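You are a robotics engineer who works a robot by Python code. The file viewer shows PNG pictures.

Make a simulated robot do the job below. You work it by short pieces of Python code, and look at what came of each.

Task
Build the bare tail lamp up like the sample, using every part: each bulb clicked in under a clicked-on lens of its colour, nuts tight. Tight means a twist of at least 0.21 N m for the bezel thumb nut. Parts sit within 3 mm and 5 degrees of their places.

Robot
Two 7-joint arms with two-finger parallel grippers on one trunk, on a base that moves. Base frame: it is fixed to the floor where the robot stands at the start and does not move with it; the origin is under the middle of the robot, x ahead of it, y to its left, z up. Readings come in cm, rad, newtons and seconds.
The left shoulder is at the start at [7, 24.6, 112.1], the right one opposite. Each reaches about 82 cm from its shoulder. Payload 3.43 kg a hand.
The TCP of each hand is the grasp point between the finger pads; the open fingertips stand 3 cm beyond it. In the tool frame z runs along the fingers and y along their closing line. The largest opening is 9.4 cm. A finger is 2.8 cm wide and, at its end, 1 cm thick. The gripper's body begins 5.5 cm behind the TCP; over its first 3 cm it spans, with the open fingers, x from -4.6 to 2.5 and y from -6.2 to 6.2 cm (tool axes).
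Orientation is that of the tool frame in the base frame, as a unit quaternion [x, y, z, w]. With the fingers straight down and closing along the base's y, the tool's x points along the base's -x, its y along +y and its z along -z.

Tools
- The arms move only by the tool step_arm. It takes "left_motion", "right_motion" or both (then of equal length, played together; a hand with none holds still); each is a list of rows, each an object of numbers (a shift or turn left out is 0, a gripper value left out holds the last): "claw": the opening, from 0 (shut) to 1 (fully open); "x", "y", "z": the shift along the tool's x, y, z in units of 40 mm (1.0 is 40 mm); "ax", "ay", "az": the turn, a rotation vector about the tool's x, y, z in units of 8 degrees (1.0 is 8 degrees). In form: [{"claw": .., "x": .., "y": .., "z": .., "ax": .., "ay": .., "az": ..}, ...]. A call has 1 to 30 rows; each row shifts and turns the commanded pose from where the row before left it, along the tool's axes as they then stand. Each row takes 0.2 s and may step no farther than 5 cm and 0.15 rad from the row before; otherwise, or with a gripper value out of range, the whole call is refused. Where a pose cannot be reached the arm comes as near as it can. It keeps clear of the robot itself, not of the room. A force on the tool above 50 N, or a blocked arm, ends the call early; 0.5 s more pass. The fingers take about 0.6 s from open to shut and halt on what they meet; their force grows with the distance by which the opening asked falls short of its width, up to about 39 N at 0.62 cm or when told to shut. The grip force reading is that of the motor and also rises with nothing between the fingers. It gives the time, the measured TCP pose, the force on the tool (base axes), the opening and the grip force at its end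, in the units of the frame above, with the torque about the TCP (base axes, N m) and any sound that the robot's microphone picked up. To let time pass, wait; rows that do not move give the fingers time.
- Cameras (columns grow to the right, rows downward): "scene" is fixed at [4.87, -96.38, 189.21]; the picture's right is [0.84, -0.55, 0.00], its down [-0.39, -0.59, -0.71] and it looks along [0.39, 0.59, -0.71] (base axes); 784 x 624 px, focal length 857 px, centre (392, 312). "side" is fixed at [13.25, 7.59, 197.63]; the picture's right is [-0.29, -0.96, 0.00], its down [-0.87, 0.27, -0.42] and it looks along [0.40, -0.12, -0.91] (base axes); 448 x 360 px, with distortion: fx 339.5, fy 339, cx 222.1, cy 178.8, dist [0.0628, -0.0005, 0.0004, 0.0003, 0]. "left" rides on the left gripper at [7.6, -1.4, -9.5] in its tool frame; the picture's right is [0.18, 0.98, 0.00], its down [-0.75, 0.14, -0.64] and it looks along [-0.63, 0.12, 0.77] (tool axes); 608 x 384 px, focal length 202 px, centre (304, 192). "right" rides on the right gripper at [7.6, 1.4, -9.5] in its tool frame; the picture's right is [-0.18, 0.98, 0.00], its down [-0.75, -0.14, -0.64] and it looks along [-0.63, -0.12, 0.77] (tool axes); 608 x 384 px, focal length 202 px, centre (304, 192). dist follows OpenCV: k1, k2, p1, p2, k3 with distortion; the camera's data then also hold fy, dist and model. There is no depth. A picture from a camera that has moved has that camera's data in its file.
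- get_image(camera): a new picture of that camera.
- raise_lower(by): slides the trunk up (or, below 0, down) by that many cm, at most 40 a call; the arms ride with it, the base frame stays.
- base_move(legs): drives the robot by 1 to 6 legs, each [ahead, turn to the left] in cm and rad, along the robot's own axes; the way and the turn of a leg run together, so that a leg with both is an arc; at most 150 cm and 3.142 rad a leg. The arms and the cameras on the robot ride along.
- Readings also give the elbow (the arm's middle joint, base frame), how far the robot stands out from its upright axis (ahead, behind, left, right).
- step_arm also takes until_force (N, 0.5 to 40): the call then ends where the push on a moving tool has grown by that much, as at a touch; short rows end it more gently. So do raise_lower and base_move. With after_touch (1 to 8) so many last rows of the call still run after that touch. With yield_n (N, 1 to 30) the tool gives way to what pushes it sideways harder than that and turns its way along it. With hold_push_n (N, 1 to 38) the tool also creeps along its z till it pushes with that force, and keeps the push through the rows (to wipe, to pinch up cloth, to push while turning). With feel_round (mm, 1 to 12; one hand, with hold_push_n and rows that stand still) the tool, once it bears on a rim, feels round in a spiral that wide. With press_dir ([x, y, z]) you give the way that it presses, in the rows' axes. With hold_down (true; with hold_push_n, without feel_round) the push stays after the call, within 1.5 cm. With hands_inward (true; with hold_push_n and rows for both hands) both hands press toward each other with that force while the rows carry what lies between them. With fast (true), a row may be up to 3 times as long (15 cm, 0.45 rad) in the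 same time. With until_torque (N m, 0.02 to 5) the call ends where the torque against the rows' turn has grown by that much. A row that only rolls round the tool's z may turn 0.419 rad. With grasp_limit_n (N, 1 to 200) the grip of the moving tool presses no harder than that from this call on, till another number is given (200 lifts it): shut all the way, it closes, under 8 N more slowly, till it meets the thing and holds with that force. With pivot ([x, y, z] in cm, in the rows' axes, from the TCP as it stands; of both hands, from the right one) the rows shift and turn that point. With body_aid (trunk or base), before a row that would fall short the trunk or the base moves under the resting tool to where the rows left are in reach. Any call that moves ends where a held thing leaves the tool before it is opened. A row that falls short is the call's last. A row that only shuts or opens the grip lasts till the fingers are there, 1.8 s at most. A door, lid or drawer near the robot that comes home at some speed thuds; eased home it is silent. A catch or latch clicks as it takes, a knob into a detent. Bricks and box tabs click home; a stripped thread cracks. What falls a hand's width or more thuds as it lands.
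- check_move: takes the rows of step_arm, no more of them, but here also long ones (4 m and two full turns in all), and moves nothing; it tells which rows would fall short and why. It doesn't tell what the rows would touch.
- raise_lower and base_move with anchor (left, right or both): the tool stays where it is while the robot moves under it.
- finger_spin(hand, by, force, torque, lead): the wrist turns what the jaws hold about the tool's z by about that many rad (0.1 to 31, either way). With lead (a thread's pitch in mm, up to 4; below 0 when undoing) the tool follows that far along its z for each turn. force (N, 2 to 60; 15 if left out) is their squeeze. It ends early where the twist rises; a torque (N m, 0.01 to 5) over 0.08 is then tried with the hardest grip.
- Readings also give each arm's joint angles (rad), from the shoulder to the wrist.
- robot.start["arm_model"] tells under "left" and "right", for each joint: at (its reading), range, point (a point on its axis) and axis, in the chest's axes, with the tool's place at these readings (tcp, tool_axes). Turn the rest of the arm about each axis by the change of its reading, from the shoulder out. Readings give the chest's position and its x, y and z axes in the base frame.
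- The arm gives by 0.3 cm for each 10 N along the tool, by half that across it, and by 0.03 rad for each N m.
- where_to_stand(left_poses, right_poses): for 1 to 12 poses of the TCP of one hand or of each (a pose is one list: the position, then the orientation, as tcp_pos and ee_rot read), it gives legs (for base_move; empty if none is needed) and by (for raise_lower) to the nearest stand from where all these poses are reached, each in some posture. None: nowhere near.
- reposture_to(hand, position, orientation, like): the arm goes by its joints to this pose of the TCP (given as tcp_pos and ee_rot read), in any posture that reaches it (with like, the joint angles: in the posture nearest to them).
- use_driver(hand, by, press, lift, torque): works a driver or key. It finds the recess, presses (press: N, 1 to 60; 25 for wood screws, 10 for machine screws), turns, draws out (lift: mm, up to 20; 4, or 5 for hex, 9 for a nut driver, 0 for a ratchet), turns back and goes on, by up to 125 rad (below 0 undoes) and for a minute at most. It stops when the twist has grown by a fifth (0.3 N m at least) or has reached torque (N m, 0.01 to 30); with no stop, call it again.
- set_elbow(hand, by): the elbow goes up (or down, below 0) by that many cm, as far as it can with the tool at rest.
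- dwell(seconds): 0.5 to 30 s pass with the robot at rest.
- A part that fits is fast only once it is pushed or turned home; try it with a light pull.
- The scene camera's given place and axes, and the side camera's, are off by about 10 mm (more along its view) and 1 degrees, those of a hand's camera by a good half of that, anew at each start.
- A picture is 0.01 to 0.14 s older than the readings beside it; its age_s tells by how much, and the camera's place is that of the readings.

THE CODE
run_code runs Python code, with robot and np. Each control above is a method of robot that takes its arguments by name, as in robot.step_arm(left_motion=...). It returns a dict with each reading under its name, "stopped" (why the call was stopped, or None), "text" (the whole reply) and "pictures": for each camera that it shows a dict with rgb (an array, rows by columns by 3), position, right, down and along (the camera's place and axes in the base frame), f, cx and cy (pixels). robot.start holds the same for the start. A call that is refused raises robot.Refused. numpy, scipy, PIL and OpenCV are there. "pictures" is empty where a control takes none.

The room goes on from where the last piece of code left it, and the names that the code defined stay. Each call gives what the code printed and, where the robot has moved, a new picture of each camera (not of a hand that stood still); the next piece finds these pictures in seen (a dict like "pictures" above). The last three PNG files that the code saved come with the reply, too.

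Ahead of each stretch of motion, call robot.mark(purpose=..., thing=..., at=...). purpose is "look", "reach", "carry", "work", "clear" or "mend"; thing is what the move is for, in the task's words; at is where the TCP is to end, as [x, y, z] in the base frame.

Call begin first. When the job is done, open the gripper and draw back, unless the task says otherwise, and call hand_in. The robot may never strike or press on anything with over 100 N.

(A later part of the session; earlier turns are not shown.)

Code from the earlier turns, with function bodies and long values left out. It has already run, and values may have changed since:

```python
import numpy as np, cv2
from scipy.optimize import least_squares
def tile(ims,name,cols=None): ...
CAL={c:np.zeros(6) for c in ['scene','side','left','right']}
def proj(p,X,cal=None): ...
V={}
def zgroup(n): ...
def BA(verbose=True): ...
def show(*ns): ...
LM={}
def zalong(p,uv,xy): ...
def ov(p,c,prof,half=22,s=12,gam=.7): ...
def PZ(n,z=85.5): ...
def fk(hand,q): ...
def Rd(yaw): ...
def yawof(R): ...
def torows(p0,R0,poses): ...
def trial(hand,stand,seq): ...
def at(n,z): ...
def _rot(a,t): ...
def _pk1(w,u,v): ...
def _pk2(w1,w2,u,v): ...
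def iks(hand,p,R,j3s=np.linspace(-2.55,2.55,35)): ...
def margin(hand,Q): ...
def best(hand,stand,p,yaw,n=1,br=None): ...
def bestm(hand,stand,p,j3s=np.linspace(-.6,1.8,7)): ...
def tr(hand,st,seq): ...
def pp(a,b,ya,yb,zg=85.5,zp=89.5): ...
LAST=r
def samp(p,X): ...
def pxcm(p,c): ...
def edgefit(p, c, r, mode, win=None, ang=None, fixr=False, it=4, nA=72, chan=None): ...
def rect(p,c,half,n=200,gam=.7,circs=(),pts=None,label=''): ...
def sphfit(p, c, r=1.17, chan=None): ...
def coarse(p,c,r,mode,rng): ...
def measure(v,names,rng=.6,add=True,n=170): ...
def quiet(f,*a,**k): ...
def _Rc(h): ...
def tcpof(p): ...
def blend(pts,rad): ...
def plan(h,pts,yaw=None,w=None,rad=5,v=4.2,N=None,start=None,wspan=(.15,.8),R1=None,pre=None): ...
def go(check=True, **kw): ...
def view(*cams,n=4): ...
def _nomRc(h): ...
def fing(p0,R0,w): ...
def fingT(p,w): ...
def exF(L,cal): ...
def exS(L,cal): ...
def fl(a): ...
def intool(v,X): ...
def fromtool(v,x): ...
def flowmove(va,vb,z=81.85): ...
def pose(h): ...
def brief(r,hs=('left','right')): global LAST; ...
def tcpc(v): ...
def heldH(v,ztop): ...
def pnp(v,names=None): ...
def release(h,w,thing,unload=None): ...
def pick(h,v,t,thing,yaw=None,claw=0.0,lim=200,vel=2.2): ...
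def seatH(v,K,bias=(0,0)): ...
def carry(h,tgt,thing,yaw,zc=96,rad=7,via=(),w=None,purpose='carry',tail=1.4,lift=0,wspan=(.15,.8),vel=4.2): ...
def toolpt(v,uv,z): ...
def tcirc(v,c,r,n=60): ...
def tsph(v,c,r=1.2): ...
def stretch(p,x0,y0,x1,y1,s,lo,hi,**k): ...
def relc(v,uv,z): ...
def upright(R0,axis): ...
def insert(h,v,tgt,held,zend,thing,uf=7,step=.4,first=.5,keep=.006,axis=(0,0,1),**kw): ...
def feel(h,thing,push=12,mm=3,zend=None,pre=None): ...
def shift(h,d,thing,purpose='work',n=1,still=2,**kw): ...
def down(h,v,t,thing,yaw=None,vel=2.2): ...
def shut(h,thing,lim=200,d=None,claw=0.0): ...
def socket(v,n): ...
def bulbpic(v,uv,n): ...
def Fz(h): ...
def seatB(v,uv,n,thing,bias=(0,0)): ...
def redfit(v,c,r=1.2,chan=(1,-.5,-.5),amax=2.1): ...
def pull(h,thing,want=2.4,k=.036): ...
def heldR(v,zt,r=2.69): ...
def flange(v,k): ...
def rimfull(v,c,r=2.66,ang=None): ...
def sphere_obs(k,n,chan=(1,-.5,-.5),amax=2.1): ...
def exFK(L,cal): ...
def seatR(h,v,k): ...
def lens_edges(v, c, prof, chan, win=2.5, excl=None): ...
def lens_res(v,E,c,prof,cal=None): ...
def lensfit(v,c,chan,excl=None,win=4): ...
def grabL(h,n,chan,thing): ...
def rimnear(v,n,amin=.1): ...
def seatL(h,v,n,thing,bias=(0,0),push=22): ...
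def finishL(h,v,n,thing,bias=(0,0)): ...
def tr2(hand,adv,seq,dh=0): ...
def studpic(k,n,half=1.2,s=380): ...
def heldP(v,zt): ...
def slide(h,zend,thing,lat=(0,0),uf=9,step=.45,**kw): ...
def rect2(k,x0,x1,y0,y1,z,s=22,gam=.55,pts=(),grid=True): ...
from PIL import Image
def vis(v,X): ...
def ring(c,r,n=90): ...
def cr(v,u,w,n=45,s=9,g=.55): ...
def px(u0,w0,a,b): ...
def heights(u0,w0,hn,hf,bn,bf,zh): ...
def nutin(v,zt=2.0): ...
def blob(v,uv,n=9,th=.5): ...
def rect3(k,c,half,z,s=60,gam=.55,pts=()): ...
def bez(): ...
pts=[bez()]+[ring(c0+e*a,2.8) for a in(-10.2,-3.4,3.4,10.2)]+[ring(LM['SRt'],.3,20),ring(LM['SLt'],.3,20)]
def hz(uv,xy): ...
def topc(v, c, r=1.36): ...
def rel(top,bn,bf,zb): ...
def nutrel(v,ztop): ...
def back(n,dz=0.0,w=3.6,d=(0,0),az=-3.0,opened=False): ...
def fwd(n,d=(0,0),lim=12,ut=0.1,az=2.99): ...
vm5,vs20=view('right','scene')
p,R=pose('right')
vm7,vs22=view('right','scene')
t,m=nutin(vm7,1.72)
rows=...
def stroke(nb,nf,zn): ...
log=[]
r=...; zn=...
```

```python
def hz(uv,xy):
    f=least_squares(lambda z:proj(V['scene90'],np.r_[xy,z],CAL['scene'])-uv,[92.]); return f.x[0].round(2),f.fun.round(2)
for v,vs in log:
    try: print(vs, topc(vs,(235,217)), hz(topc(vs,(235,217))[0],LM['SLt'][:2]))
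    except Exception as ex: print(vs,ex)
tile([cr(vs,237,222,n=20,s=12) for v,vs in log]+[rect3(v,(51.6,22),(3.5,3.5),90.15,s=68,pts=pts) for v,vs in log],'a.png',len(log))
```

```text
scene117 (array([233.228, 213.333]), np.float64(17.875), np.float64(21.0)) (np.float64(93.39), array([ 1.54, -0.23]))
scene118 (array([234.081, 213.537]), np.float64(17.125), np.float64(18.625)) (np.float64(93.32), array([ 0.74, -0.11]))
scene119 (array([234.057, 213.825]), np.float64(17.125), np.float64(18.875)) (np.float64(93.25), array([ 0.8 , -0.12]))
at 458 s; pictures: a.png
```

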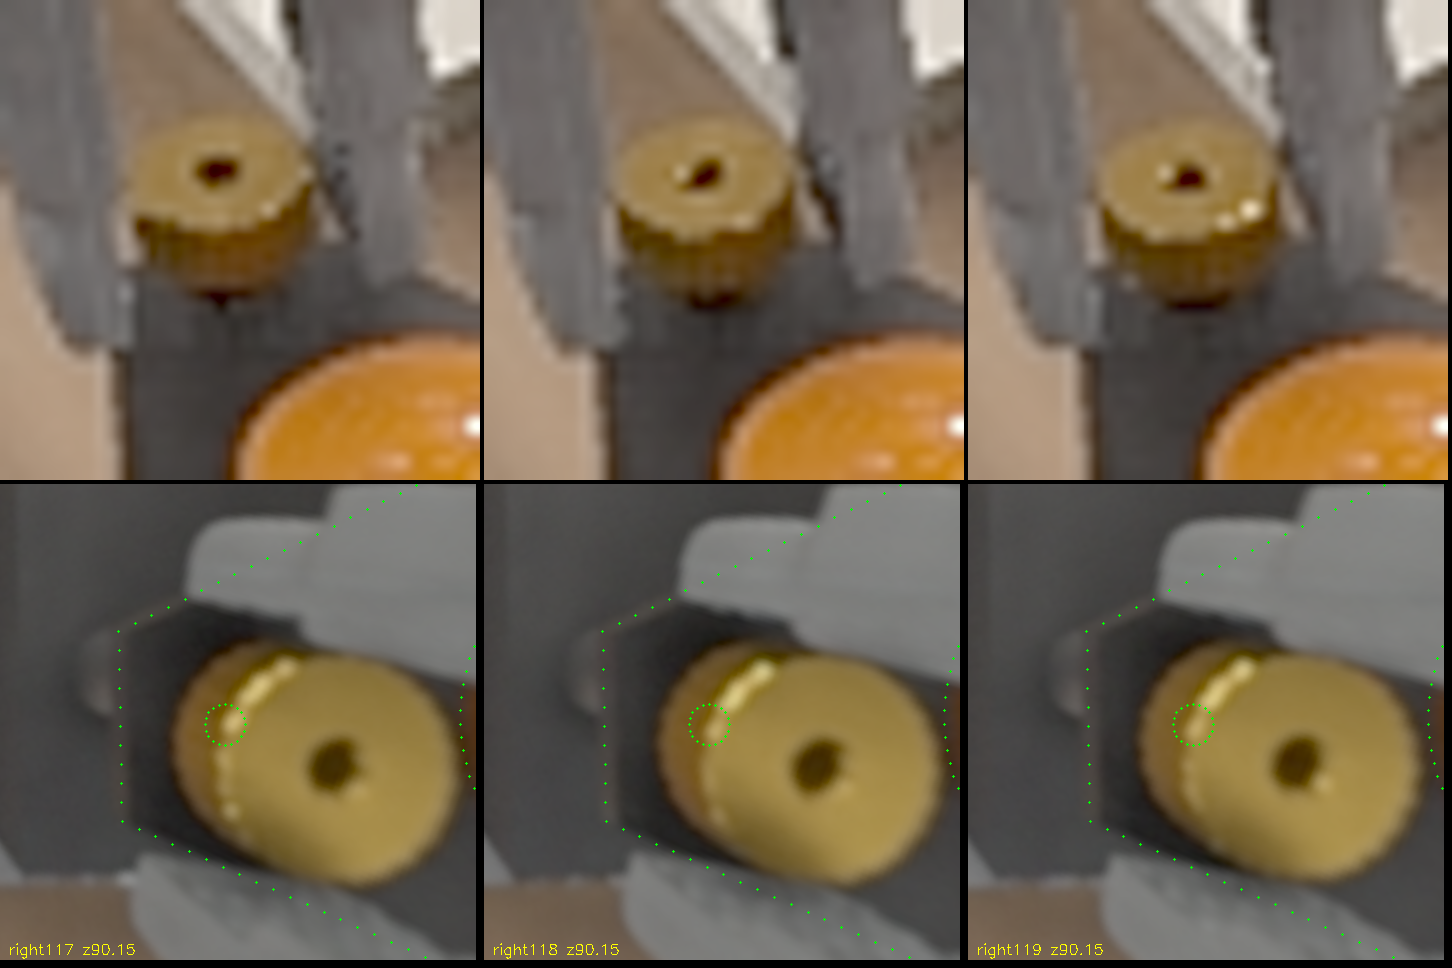

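```python
zn=92.44; log=[]
for k in range(6):
    r,v,vs=stroke(10,10,zn); log.append((v,vs)); zn-=.067
    if r['stopped'] or any('out of reach' in k for k in r) or np.linalg.norm(r['right_force'])>11: break
vm8,vs23=view('right','scene')
tile([cr(vs,237,222,n=20,s=12) for v,vs in log]+[cr(vm8,300,160,n=40,s=6)],'a.png',3)
```

```text
t 461.2 stopped: None {}
  right [51.56 22.3  94.22] yaw -100.0 tilt [-0.001 -0.008] F [-0.4, -0.2, -0.1] M [0.0, 0.0, 0.03] w 3.45 g 0.0 q [ 1.4 -0.3  1.8  1.4 -1.  -2.2 -2.1] {}
right120 Nh d [ 0.03 -0.09  0.  ] r 1.43 rms 0.37 n 1.00
   nut in hand [-0.13  0.02  1.83]
t 464.4 stopped: None {}
  right [51.62 22.25 94.09] yaw 20.7 tilt [-0.004 -0.001] F [0.4, 1.8, -0.1] M [0.0, -0.02, 0.04] w 2.57 g 10.6 q [ 2.1 -0.3  1.2  1.4 -0.5 -1.4  1.6] {}
t 467.5 stopped: None {}
  right [51.5  22.14 94.17] yaw -100.3 tilt [-0.001 -0.004] F [0.6, 0.6, -0.1] M [0.03, -0.01, 0.01] w 3.47 g 0.1 q [ 1.4 -0.3  1.8  1.4 -1.  -2.2 -2.1] {}
right121 Nh d [0.05 0.06 0.  ] r 1.42 rms 0.45 n 1.00
   nut in hand [0.02 0.01 1.83]
t 470.7 stopped: None {}
  right [51.57 22.23 93.95] yaw 20.4 tilt [-0.002  0.002] F [0.7, 3.5, -0.1] M [-0.01, -0.04, 0.02] w 2.59 g 10.7 q [ 2.1 -0.3  1.2  1.4 -0.5 -1.4  1.6] {}
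t 473.8 stopped: None {}
  right [51.47 22.24 94.17] yaw -100.2 tilt [-0.003 -0.003] F [0.1, -0.5, -1.0] M [0.0, 0.01, 0.01] w 3.47 g 0.1 q [ 1.4 -0.3  1.8  1.4 -1.  -2.2 -2.1] {}
right122 Nh d [0.08 0.02 0.  ] r 1.42 rms 0.39 n 0.97
   nut in hand [-0.02  0.04  1.86]
t 476.8 stopped: stopped in row 11 (right hand): the torque grew by the amount asked; the commanded pose is now the measured one {}
  right [51.52 22.17 94.04] yaw 76.5 tilt [-0.004 -0.005] F [-2.9, -0.1, 1.6] M [-0.04, 0.02, -0.08] w 2.64 g 9.4 q [ 1.9 -0.3  1.3  1.4 -0.7 -1.6  0.8] {}
at 477 s; pictures: scene, right, side, a.png
```

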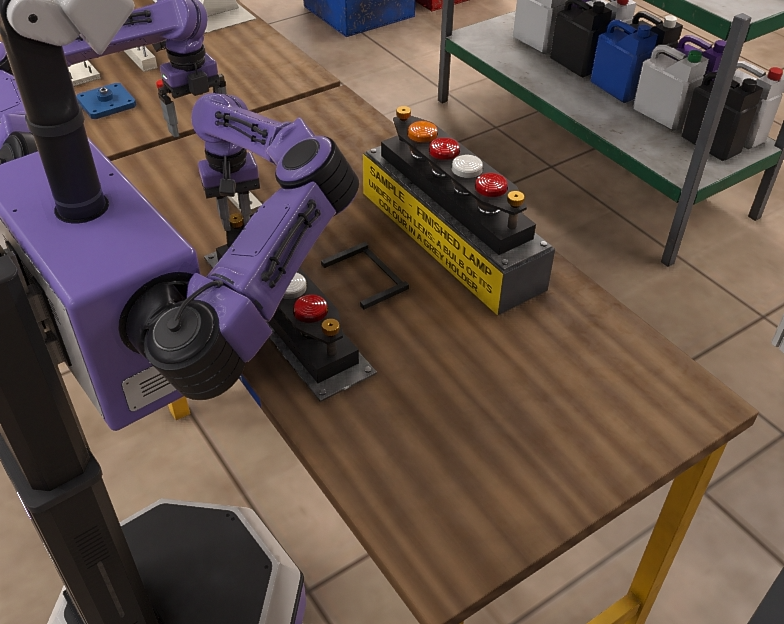

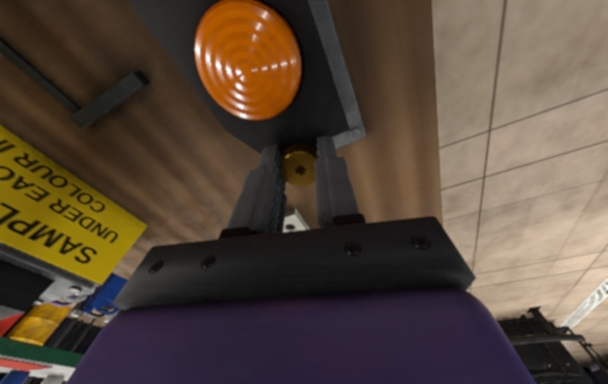

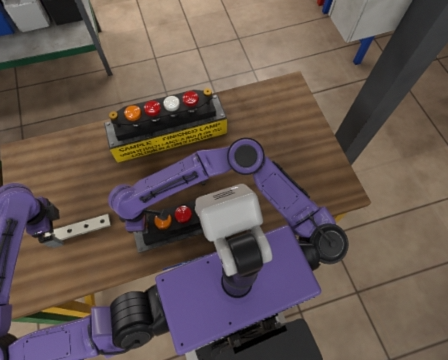

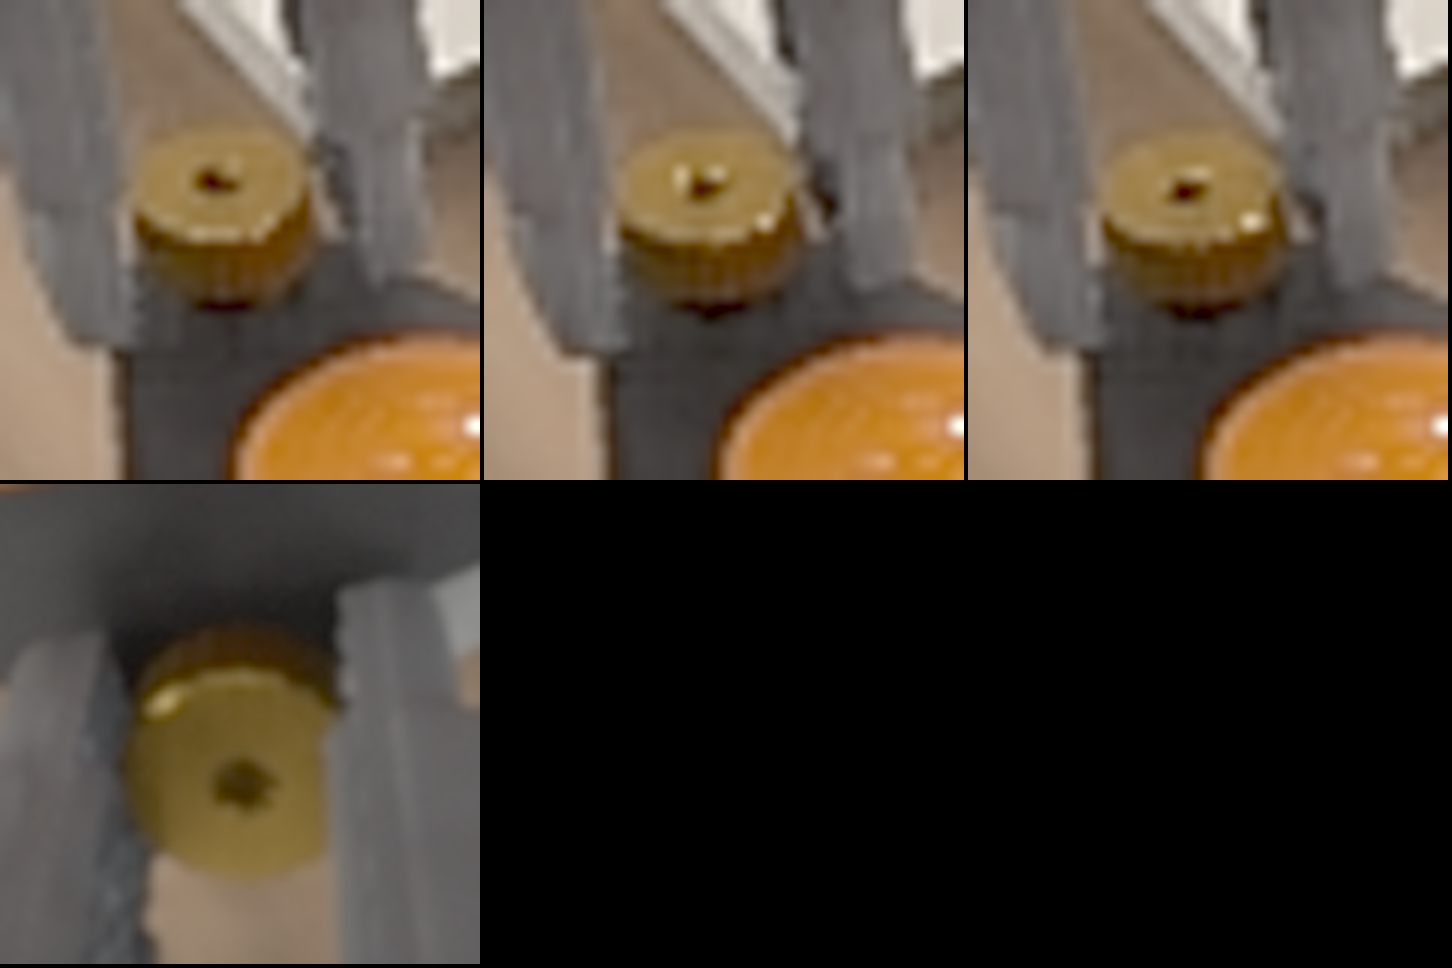

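```python
p,R=pose('right'); robot.mark(purpose='work',thing='bezel thumb nut',at=fl(p))
r=brief(robot.step_arm(right_motion=[{'az':0.3},{'az':0.25}]),('right',))
r=brief(robot.step_arm(right_motion=[{'claw':0.0}]+[{'az':0.06}]*20,grasp_limit_n=28,until_torque=0.28),('right',))
if r['stopped']:
    r=brief(robot.step_arm(right_motion=[{'az':0.06},{'az':0.06},{'az':0.0},{'az':0.0}]),('right',))
```

```text
t 477.7 stopped: None {}
  right [51.5  22.22 94.03] yaw 74.3 tilt [-0.  0.] F [0.7, 0.6, 0.6] M [-0.02, -0.03, 0.2] w 2.55 g 10.9 q [ 1.9 -0.3  1.3  1.4 -0.7 -1.5  0.8] {}
t 482.7 stopped: None {}
  right [51.51 22.23 94.  ] yaw 65.2 tilt [-0.003 -0.002] F [-0.4, -0.8, 0.4] M [-0.05, 0.01, 0.33] w 2.57 g 21.7 q [ 2.  -0.3  1.3  1.4 -0.7 -1.5  0.9] {}
at 483 s; pictures: scene, right, side
```

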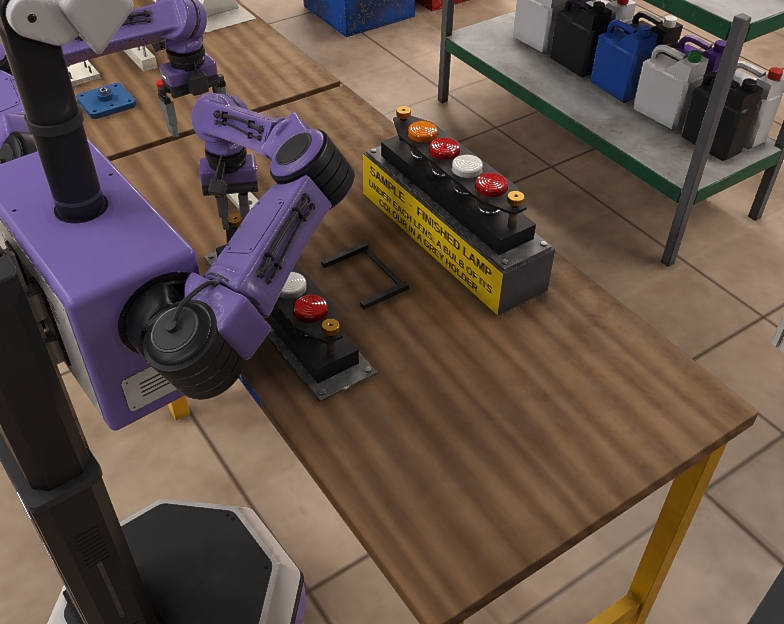

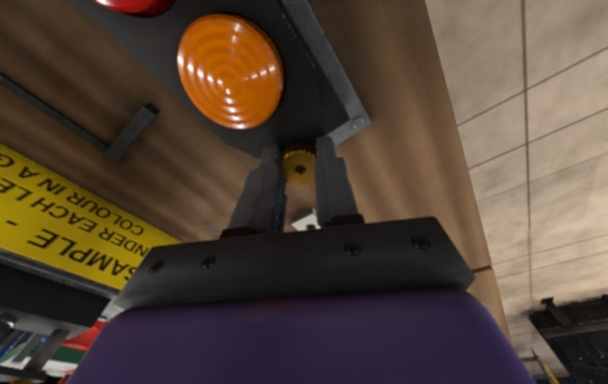

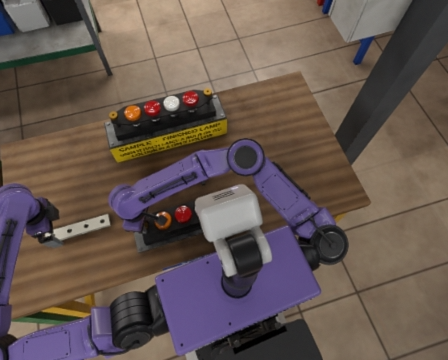

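```python
release('right',4.4,'bezel thumb nut',unload=0)
p0,R0=pose('right')
tgt=[60,-36,104]
robot.mark(purpose='clear',thing='bezel thumb nut',at=tgt)
W0=[(p0+[0,0,1.0],R0,None),(p0+[0,0,3.0],R0,None)]
rows,W=plan('right',[[p0[0],p0[1],104],[61,-10,104],tgt],yaw=40,rad=6,w=9.4,start=(W0[-1][0],R0),wspan=(.15,.7))
rows=torows(p0,R0,W0+W)
c=robot.check_move(right_motion=rows); print(len(rows),c['text'][:300])
if 'every row is in reach' in c['text']:
    r=brief(robot.step_arm(right_motion=rows,grasp_limit_n=200),('left','right'))
    vsF,vsdF=view('scene','side')
    tile([cr(vsF,285,290,n=84,s=5),cr(vsF,458,175,n=84,s=5)],'a.png',2)
    Image.fromarray((np.clip(cv2.resize(V[vsdF]['rgb'][70:270,90:290].astype(np.float32),None,fx=6,fy=6,interpolation=cv2.INTER_CUBIC)/255,0,1)**.7*255).astype(np.uint8)).save('b.png')
```

```text
t 483.3 stopped: None {}
  right [51.48 22.24 94.1 ] yaw 64.5 tilt [-0.003 -0.   ] F [0.8, 0.3, -0.1] M [0.02, 0.01, 0.02] w 4.46 g 0.1 q [ 2.  -0.3  1.3  1.4 -0.7 -1.5  0.9] {'right_mean force': [-0.24, -0.52, -0.08]}
19 every row is in reach
t 487.7 stopped: None {}
  left [ 55.89  46.15 100.78] yaw -88.8 tilt [ 0.001 -0.006] F [0.0, 0.7, 0.2] M [0.02, 0.0, -0.01] w 9.35 g 0.0 q [ 2.7  1.5  0.6  2.  -0.7 -2.1 -0.4] {}
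  right [ 59.97 -35.94 104.05] yaw 39.8 tilt [0.002 0.006] F [-0.1, 0.0, 0.2] M [0.01, -0.03, -0.04] w 9.38 g 0.1 q [ 2.4  1.6  1.   2.1 -0.5 -2.3  0.8] {}
at 488 s; pictures: scene, right, side, a.png, b.png
```

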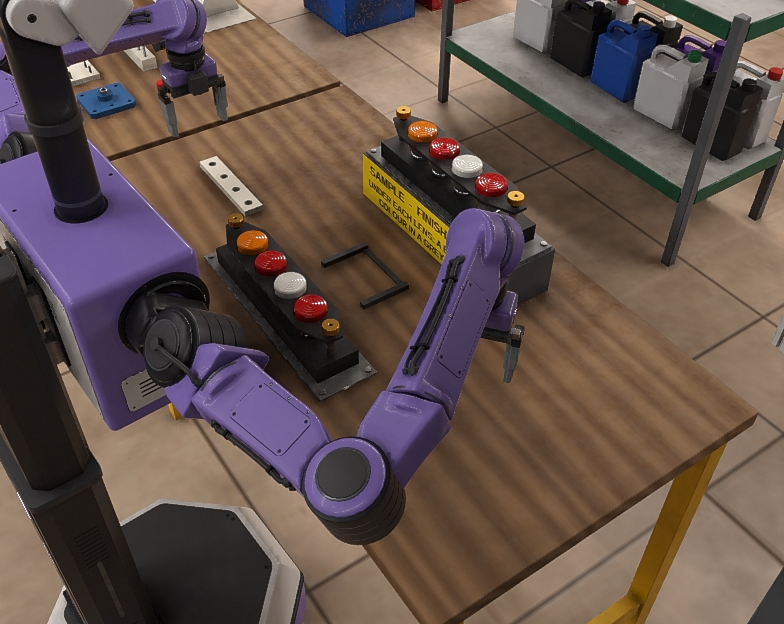

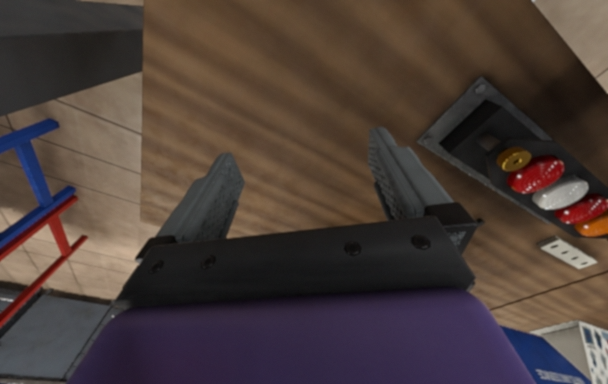

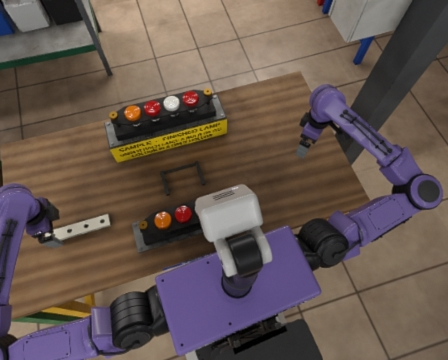

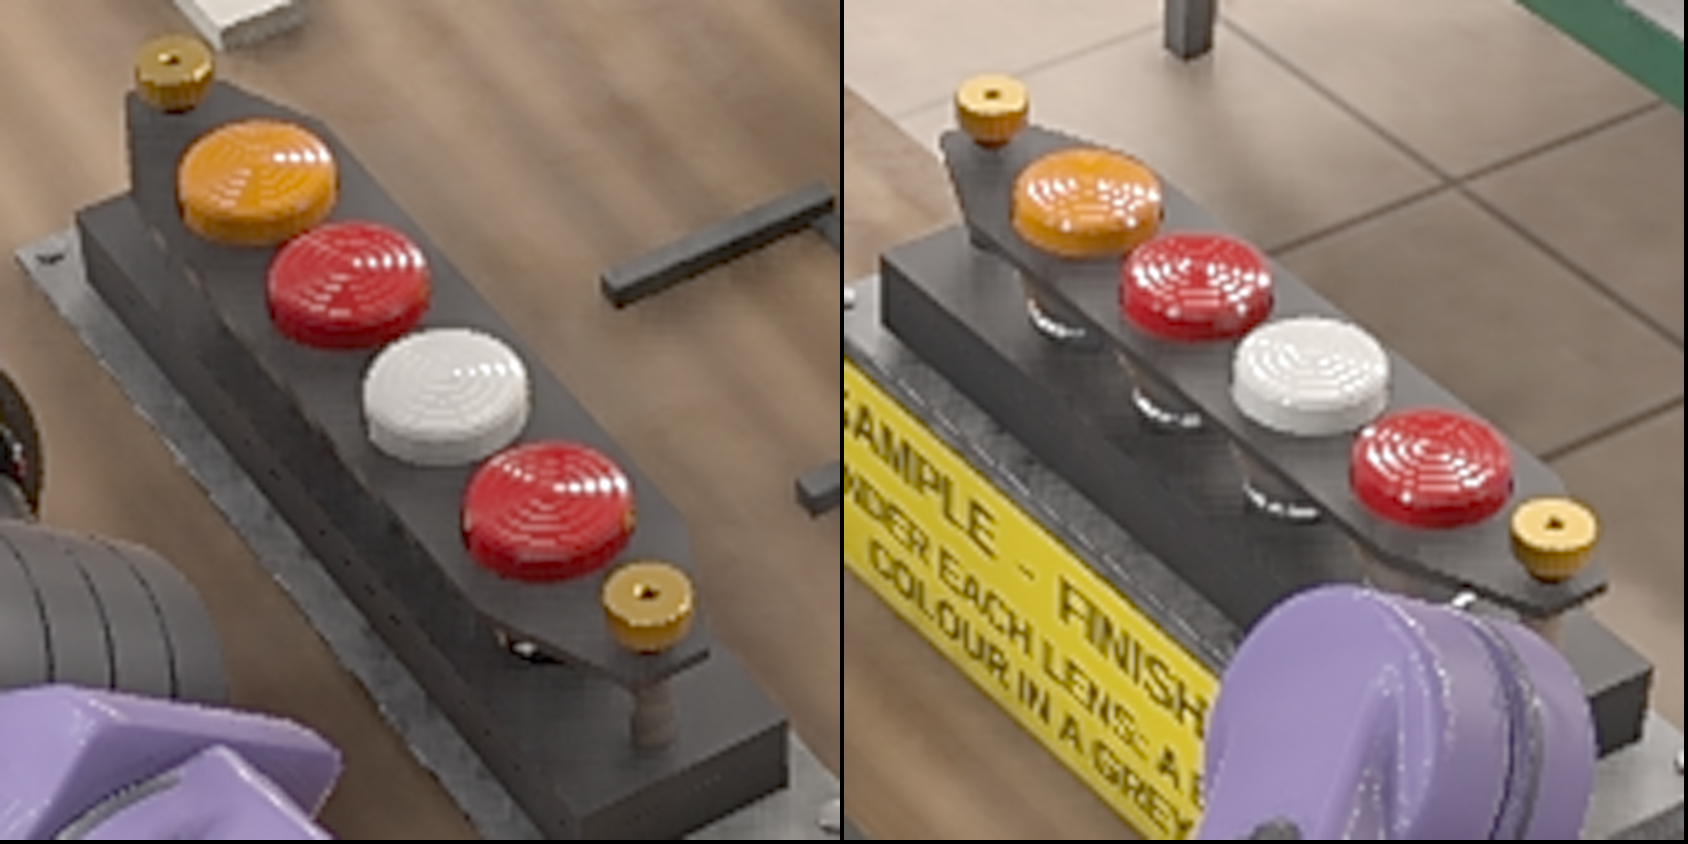

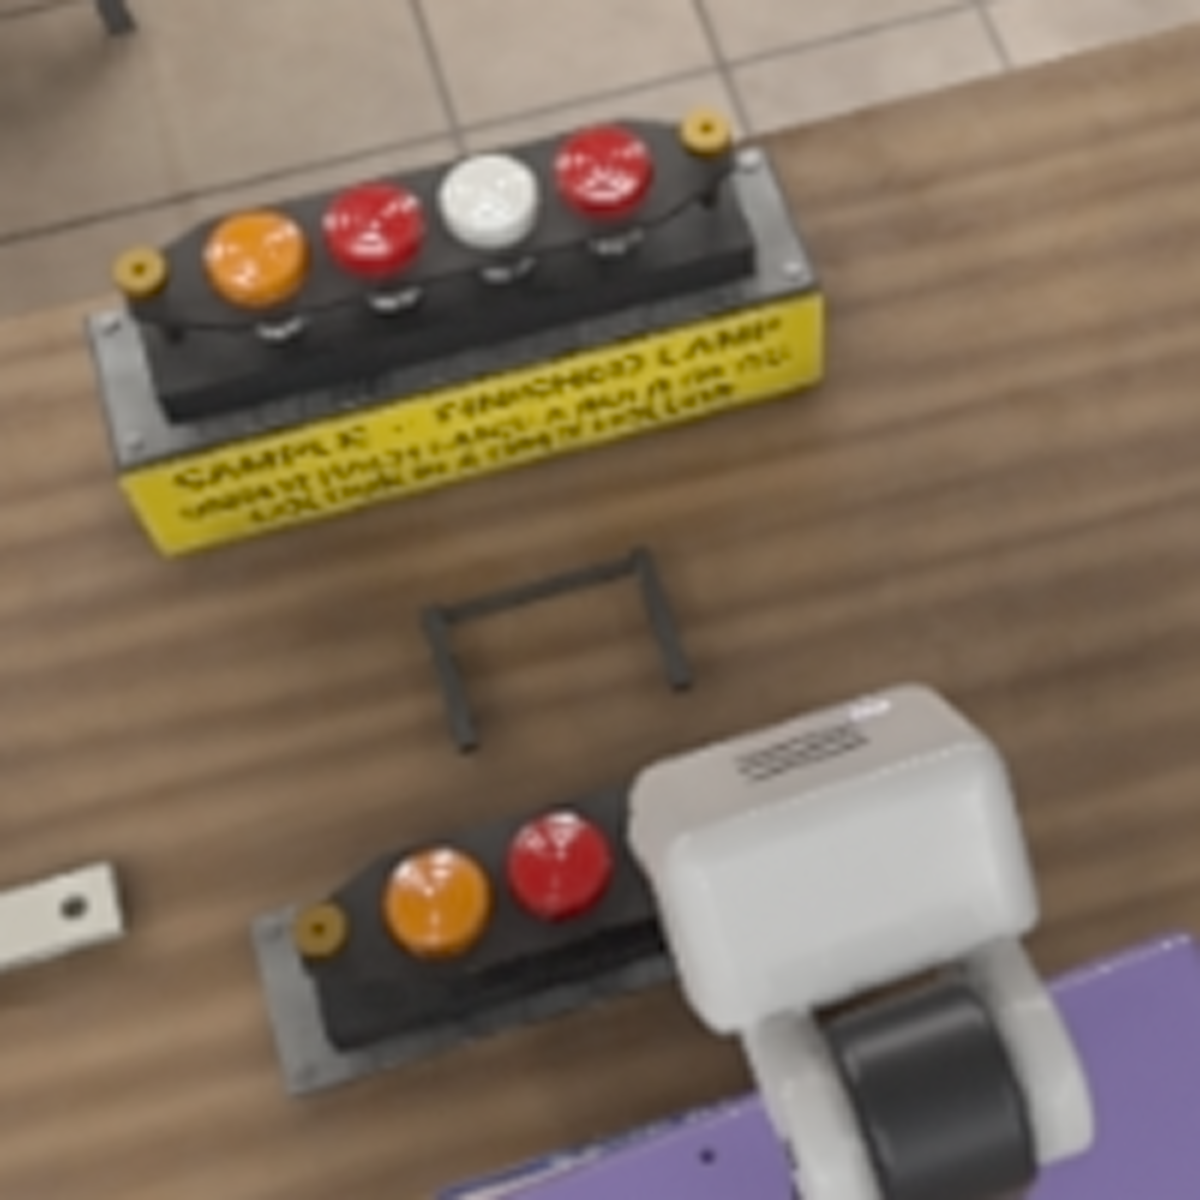

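```python
def g(v,u,w,n): return V[v]['rgb'][w-n:w+n,u-n:u+n].astype(np.float32)
for n in ('L1','L2','L3','L4'):
    uv=proj(V[vsF],LM[n],CAL['scene']); u,w=int(uv[0]),int(uv[1])
    A=cv2.resize(g('scene90',u,w-3,11),None,fx=8,fy=8,interpolation=cv2.INTER_CUBIC); B=cv2.resize(g(vsF,u,w-3,14),None,fx=8,fy=8,interpolation=cv2.INTER_CUBIC)
    res=cv2.matchTemplate(B,A,cv2.TM_CCOEFF_NORMED); _,mx,_,loc=cv2.minMaxLoc(res); print(n,'shift px',(np.array(loc)-24)/8,round(mx,3))
def hole(v,c):
    u,w=c; im=V[v]['rgb'][w-3:w+4,u-4:u+5].astype(float).mean(-1); k=np.clip(np.median(im)*.75-im,0,None); ys,xs=np.mgrid[:7,:9]
    return np.array([u-4+(k*xs).sum()/k.sum()+.5,w-3+(k*ys).sum()/k.sum()+.5])
for nm,v,c,xy,z0 in [('R',vsF,(330,324),LM['SRt'][:2],85.7),('L',vsF,(235,218),LM['SLt'][:2],85.7),('sR',vsF,(516,196),LM['sN1'][:2],95.78),('sL',vsF,(403,110),LM['sN2'][:2],95.78)]:
    h=hole(v,c); z,res=hz(h,xy); print(nm,h.round(2),'above housing',round(z-z0,2),res)
tile([V['scene0']['rgb'].astype(np.uint8) if 'scene0' in V else robot.start['pictures']['scene']['rgb'],V[vsF]['rgb'].astype(np.uint8),V[vs20]['rgb'].astype(np.uint8)],'a.png',2)
```

```text
L1 shift px [0. 0.] 0.83
L2 shift px [0. 0.] 0.99
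L3 shift px [0. 0.] 0.858
L4 shift px [0. 0.] 0.825
R [330.85 324.89] above housing 6.42 [-0.12  0.01]
L [235.66 218.24] above housing 6.52 [-0.13  0.02]
sR [516.2  195.93] above housing 6.52 [-0.1  -0.01]
sL [403.45 111.56] above housing 6.2 [0.07 0.  ]
at 488 s; pictures: a.png
```

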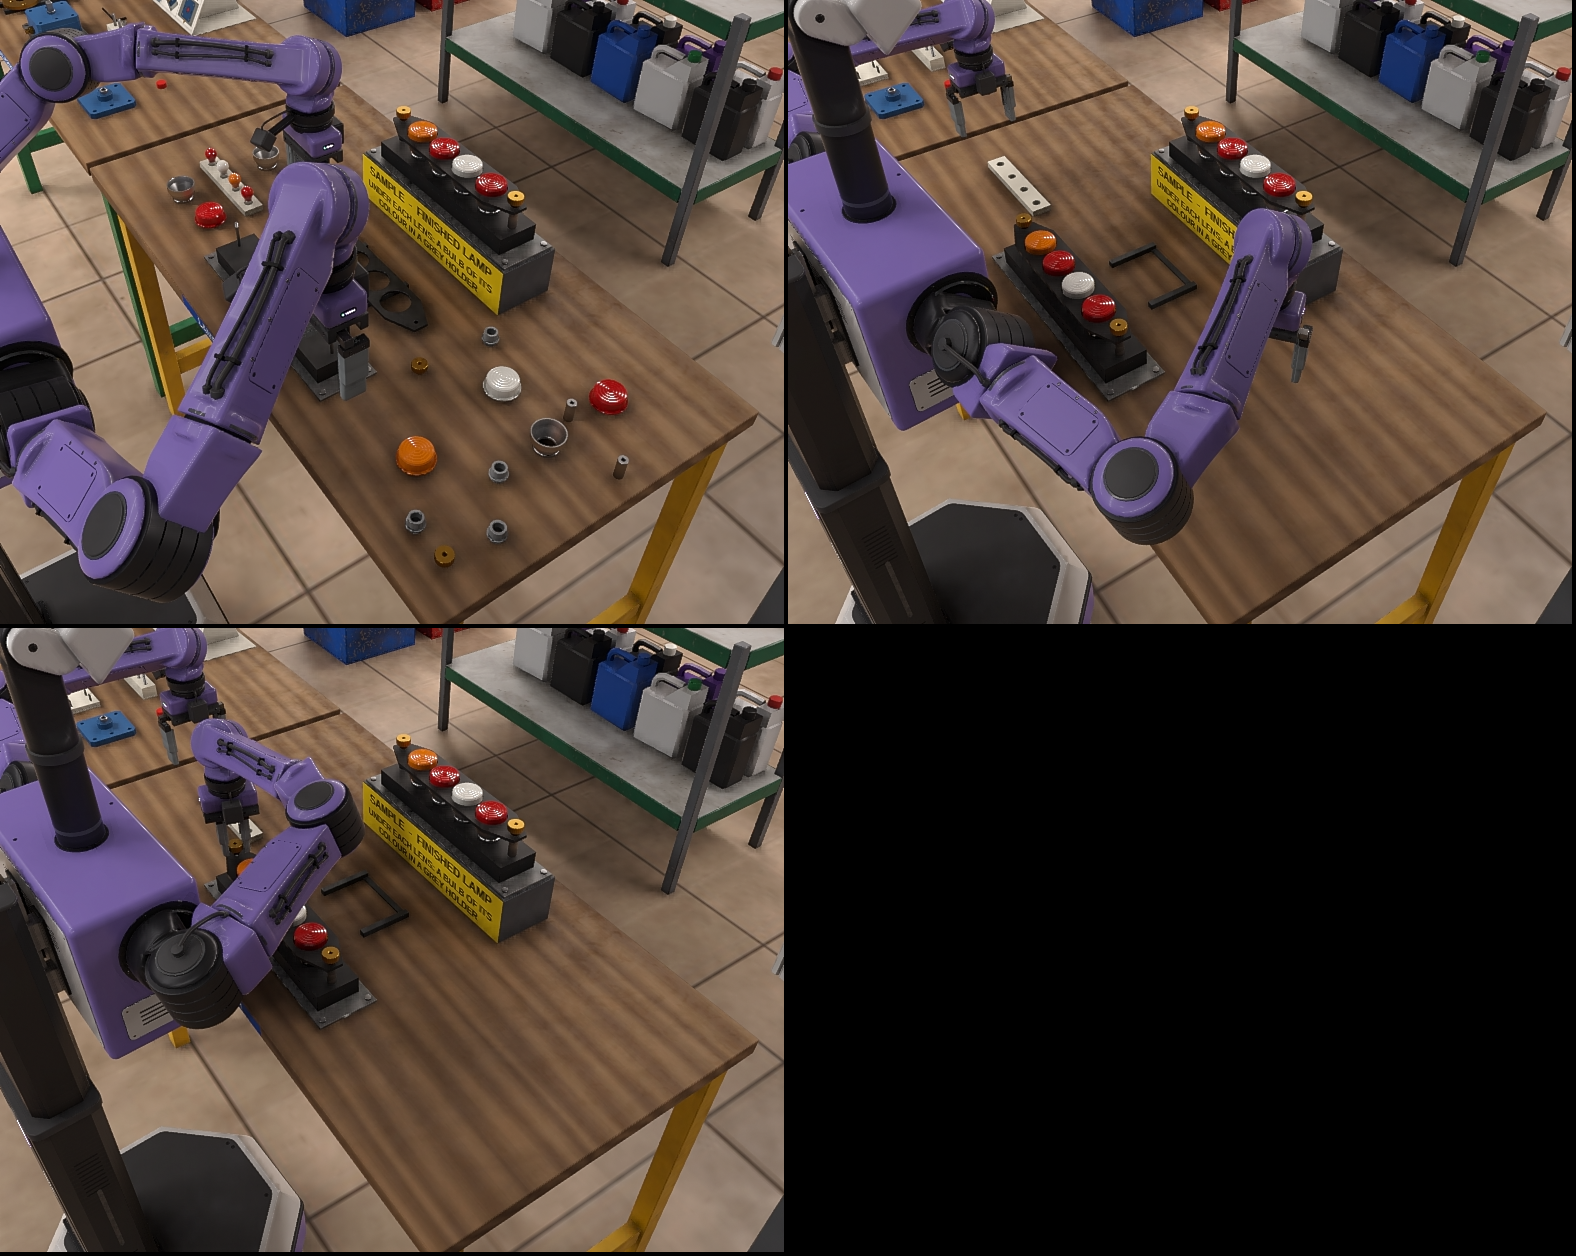

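Request:
hand_in()

```text
Handed in.
```

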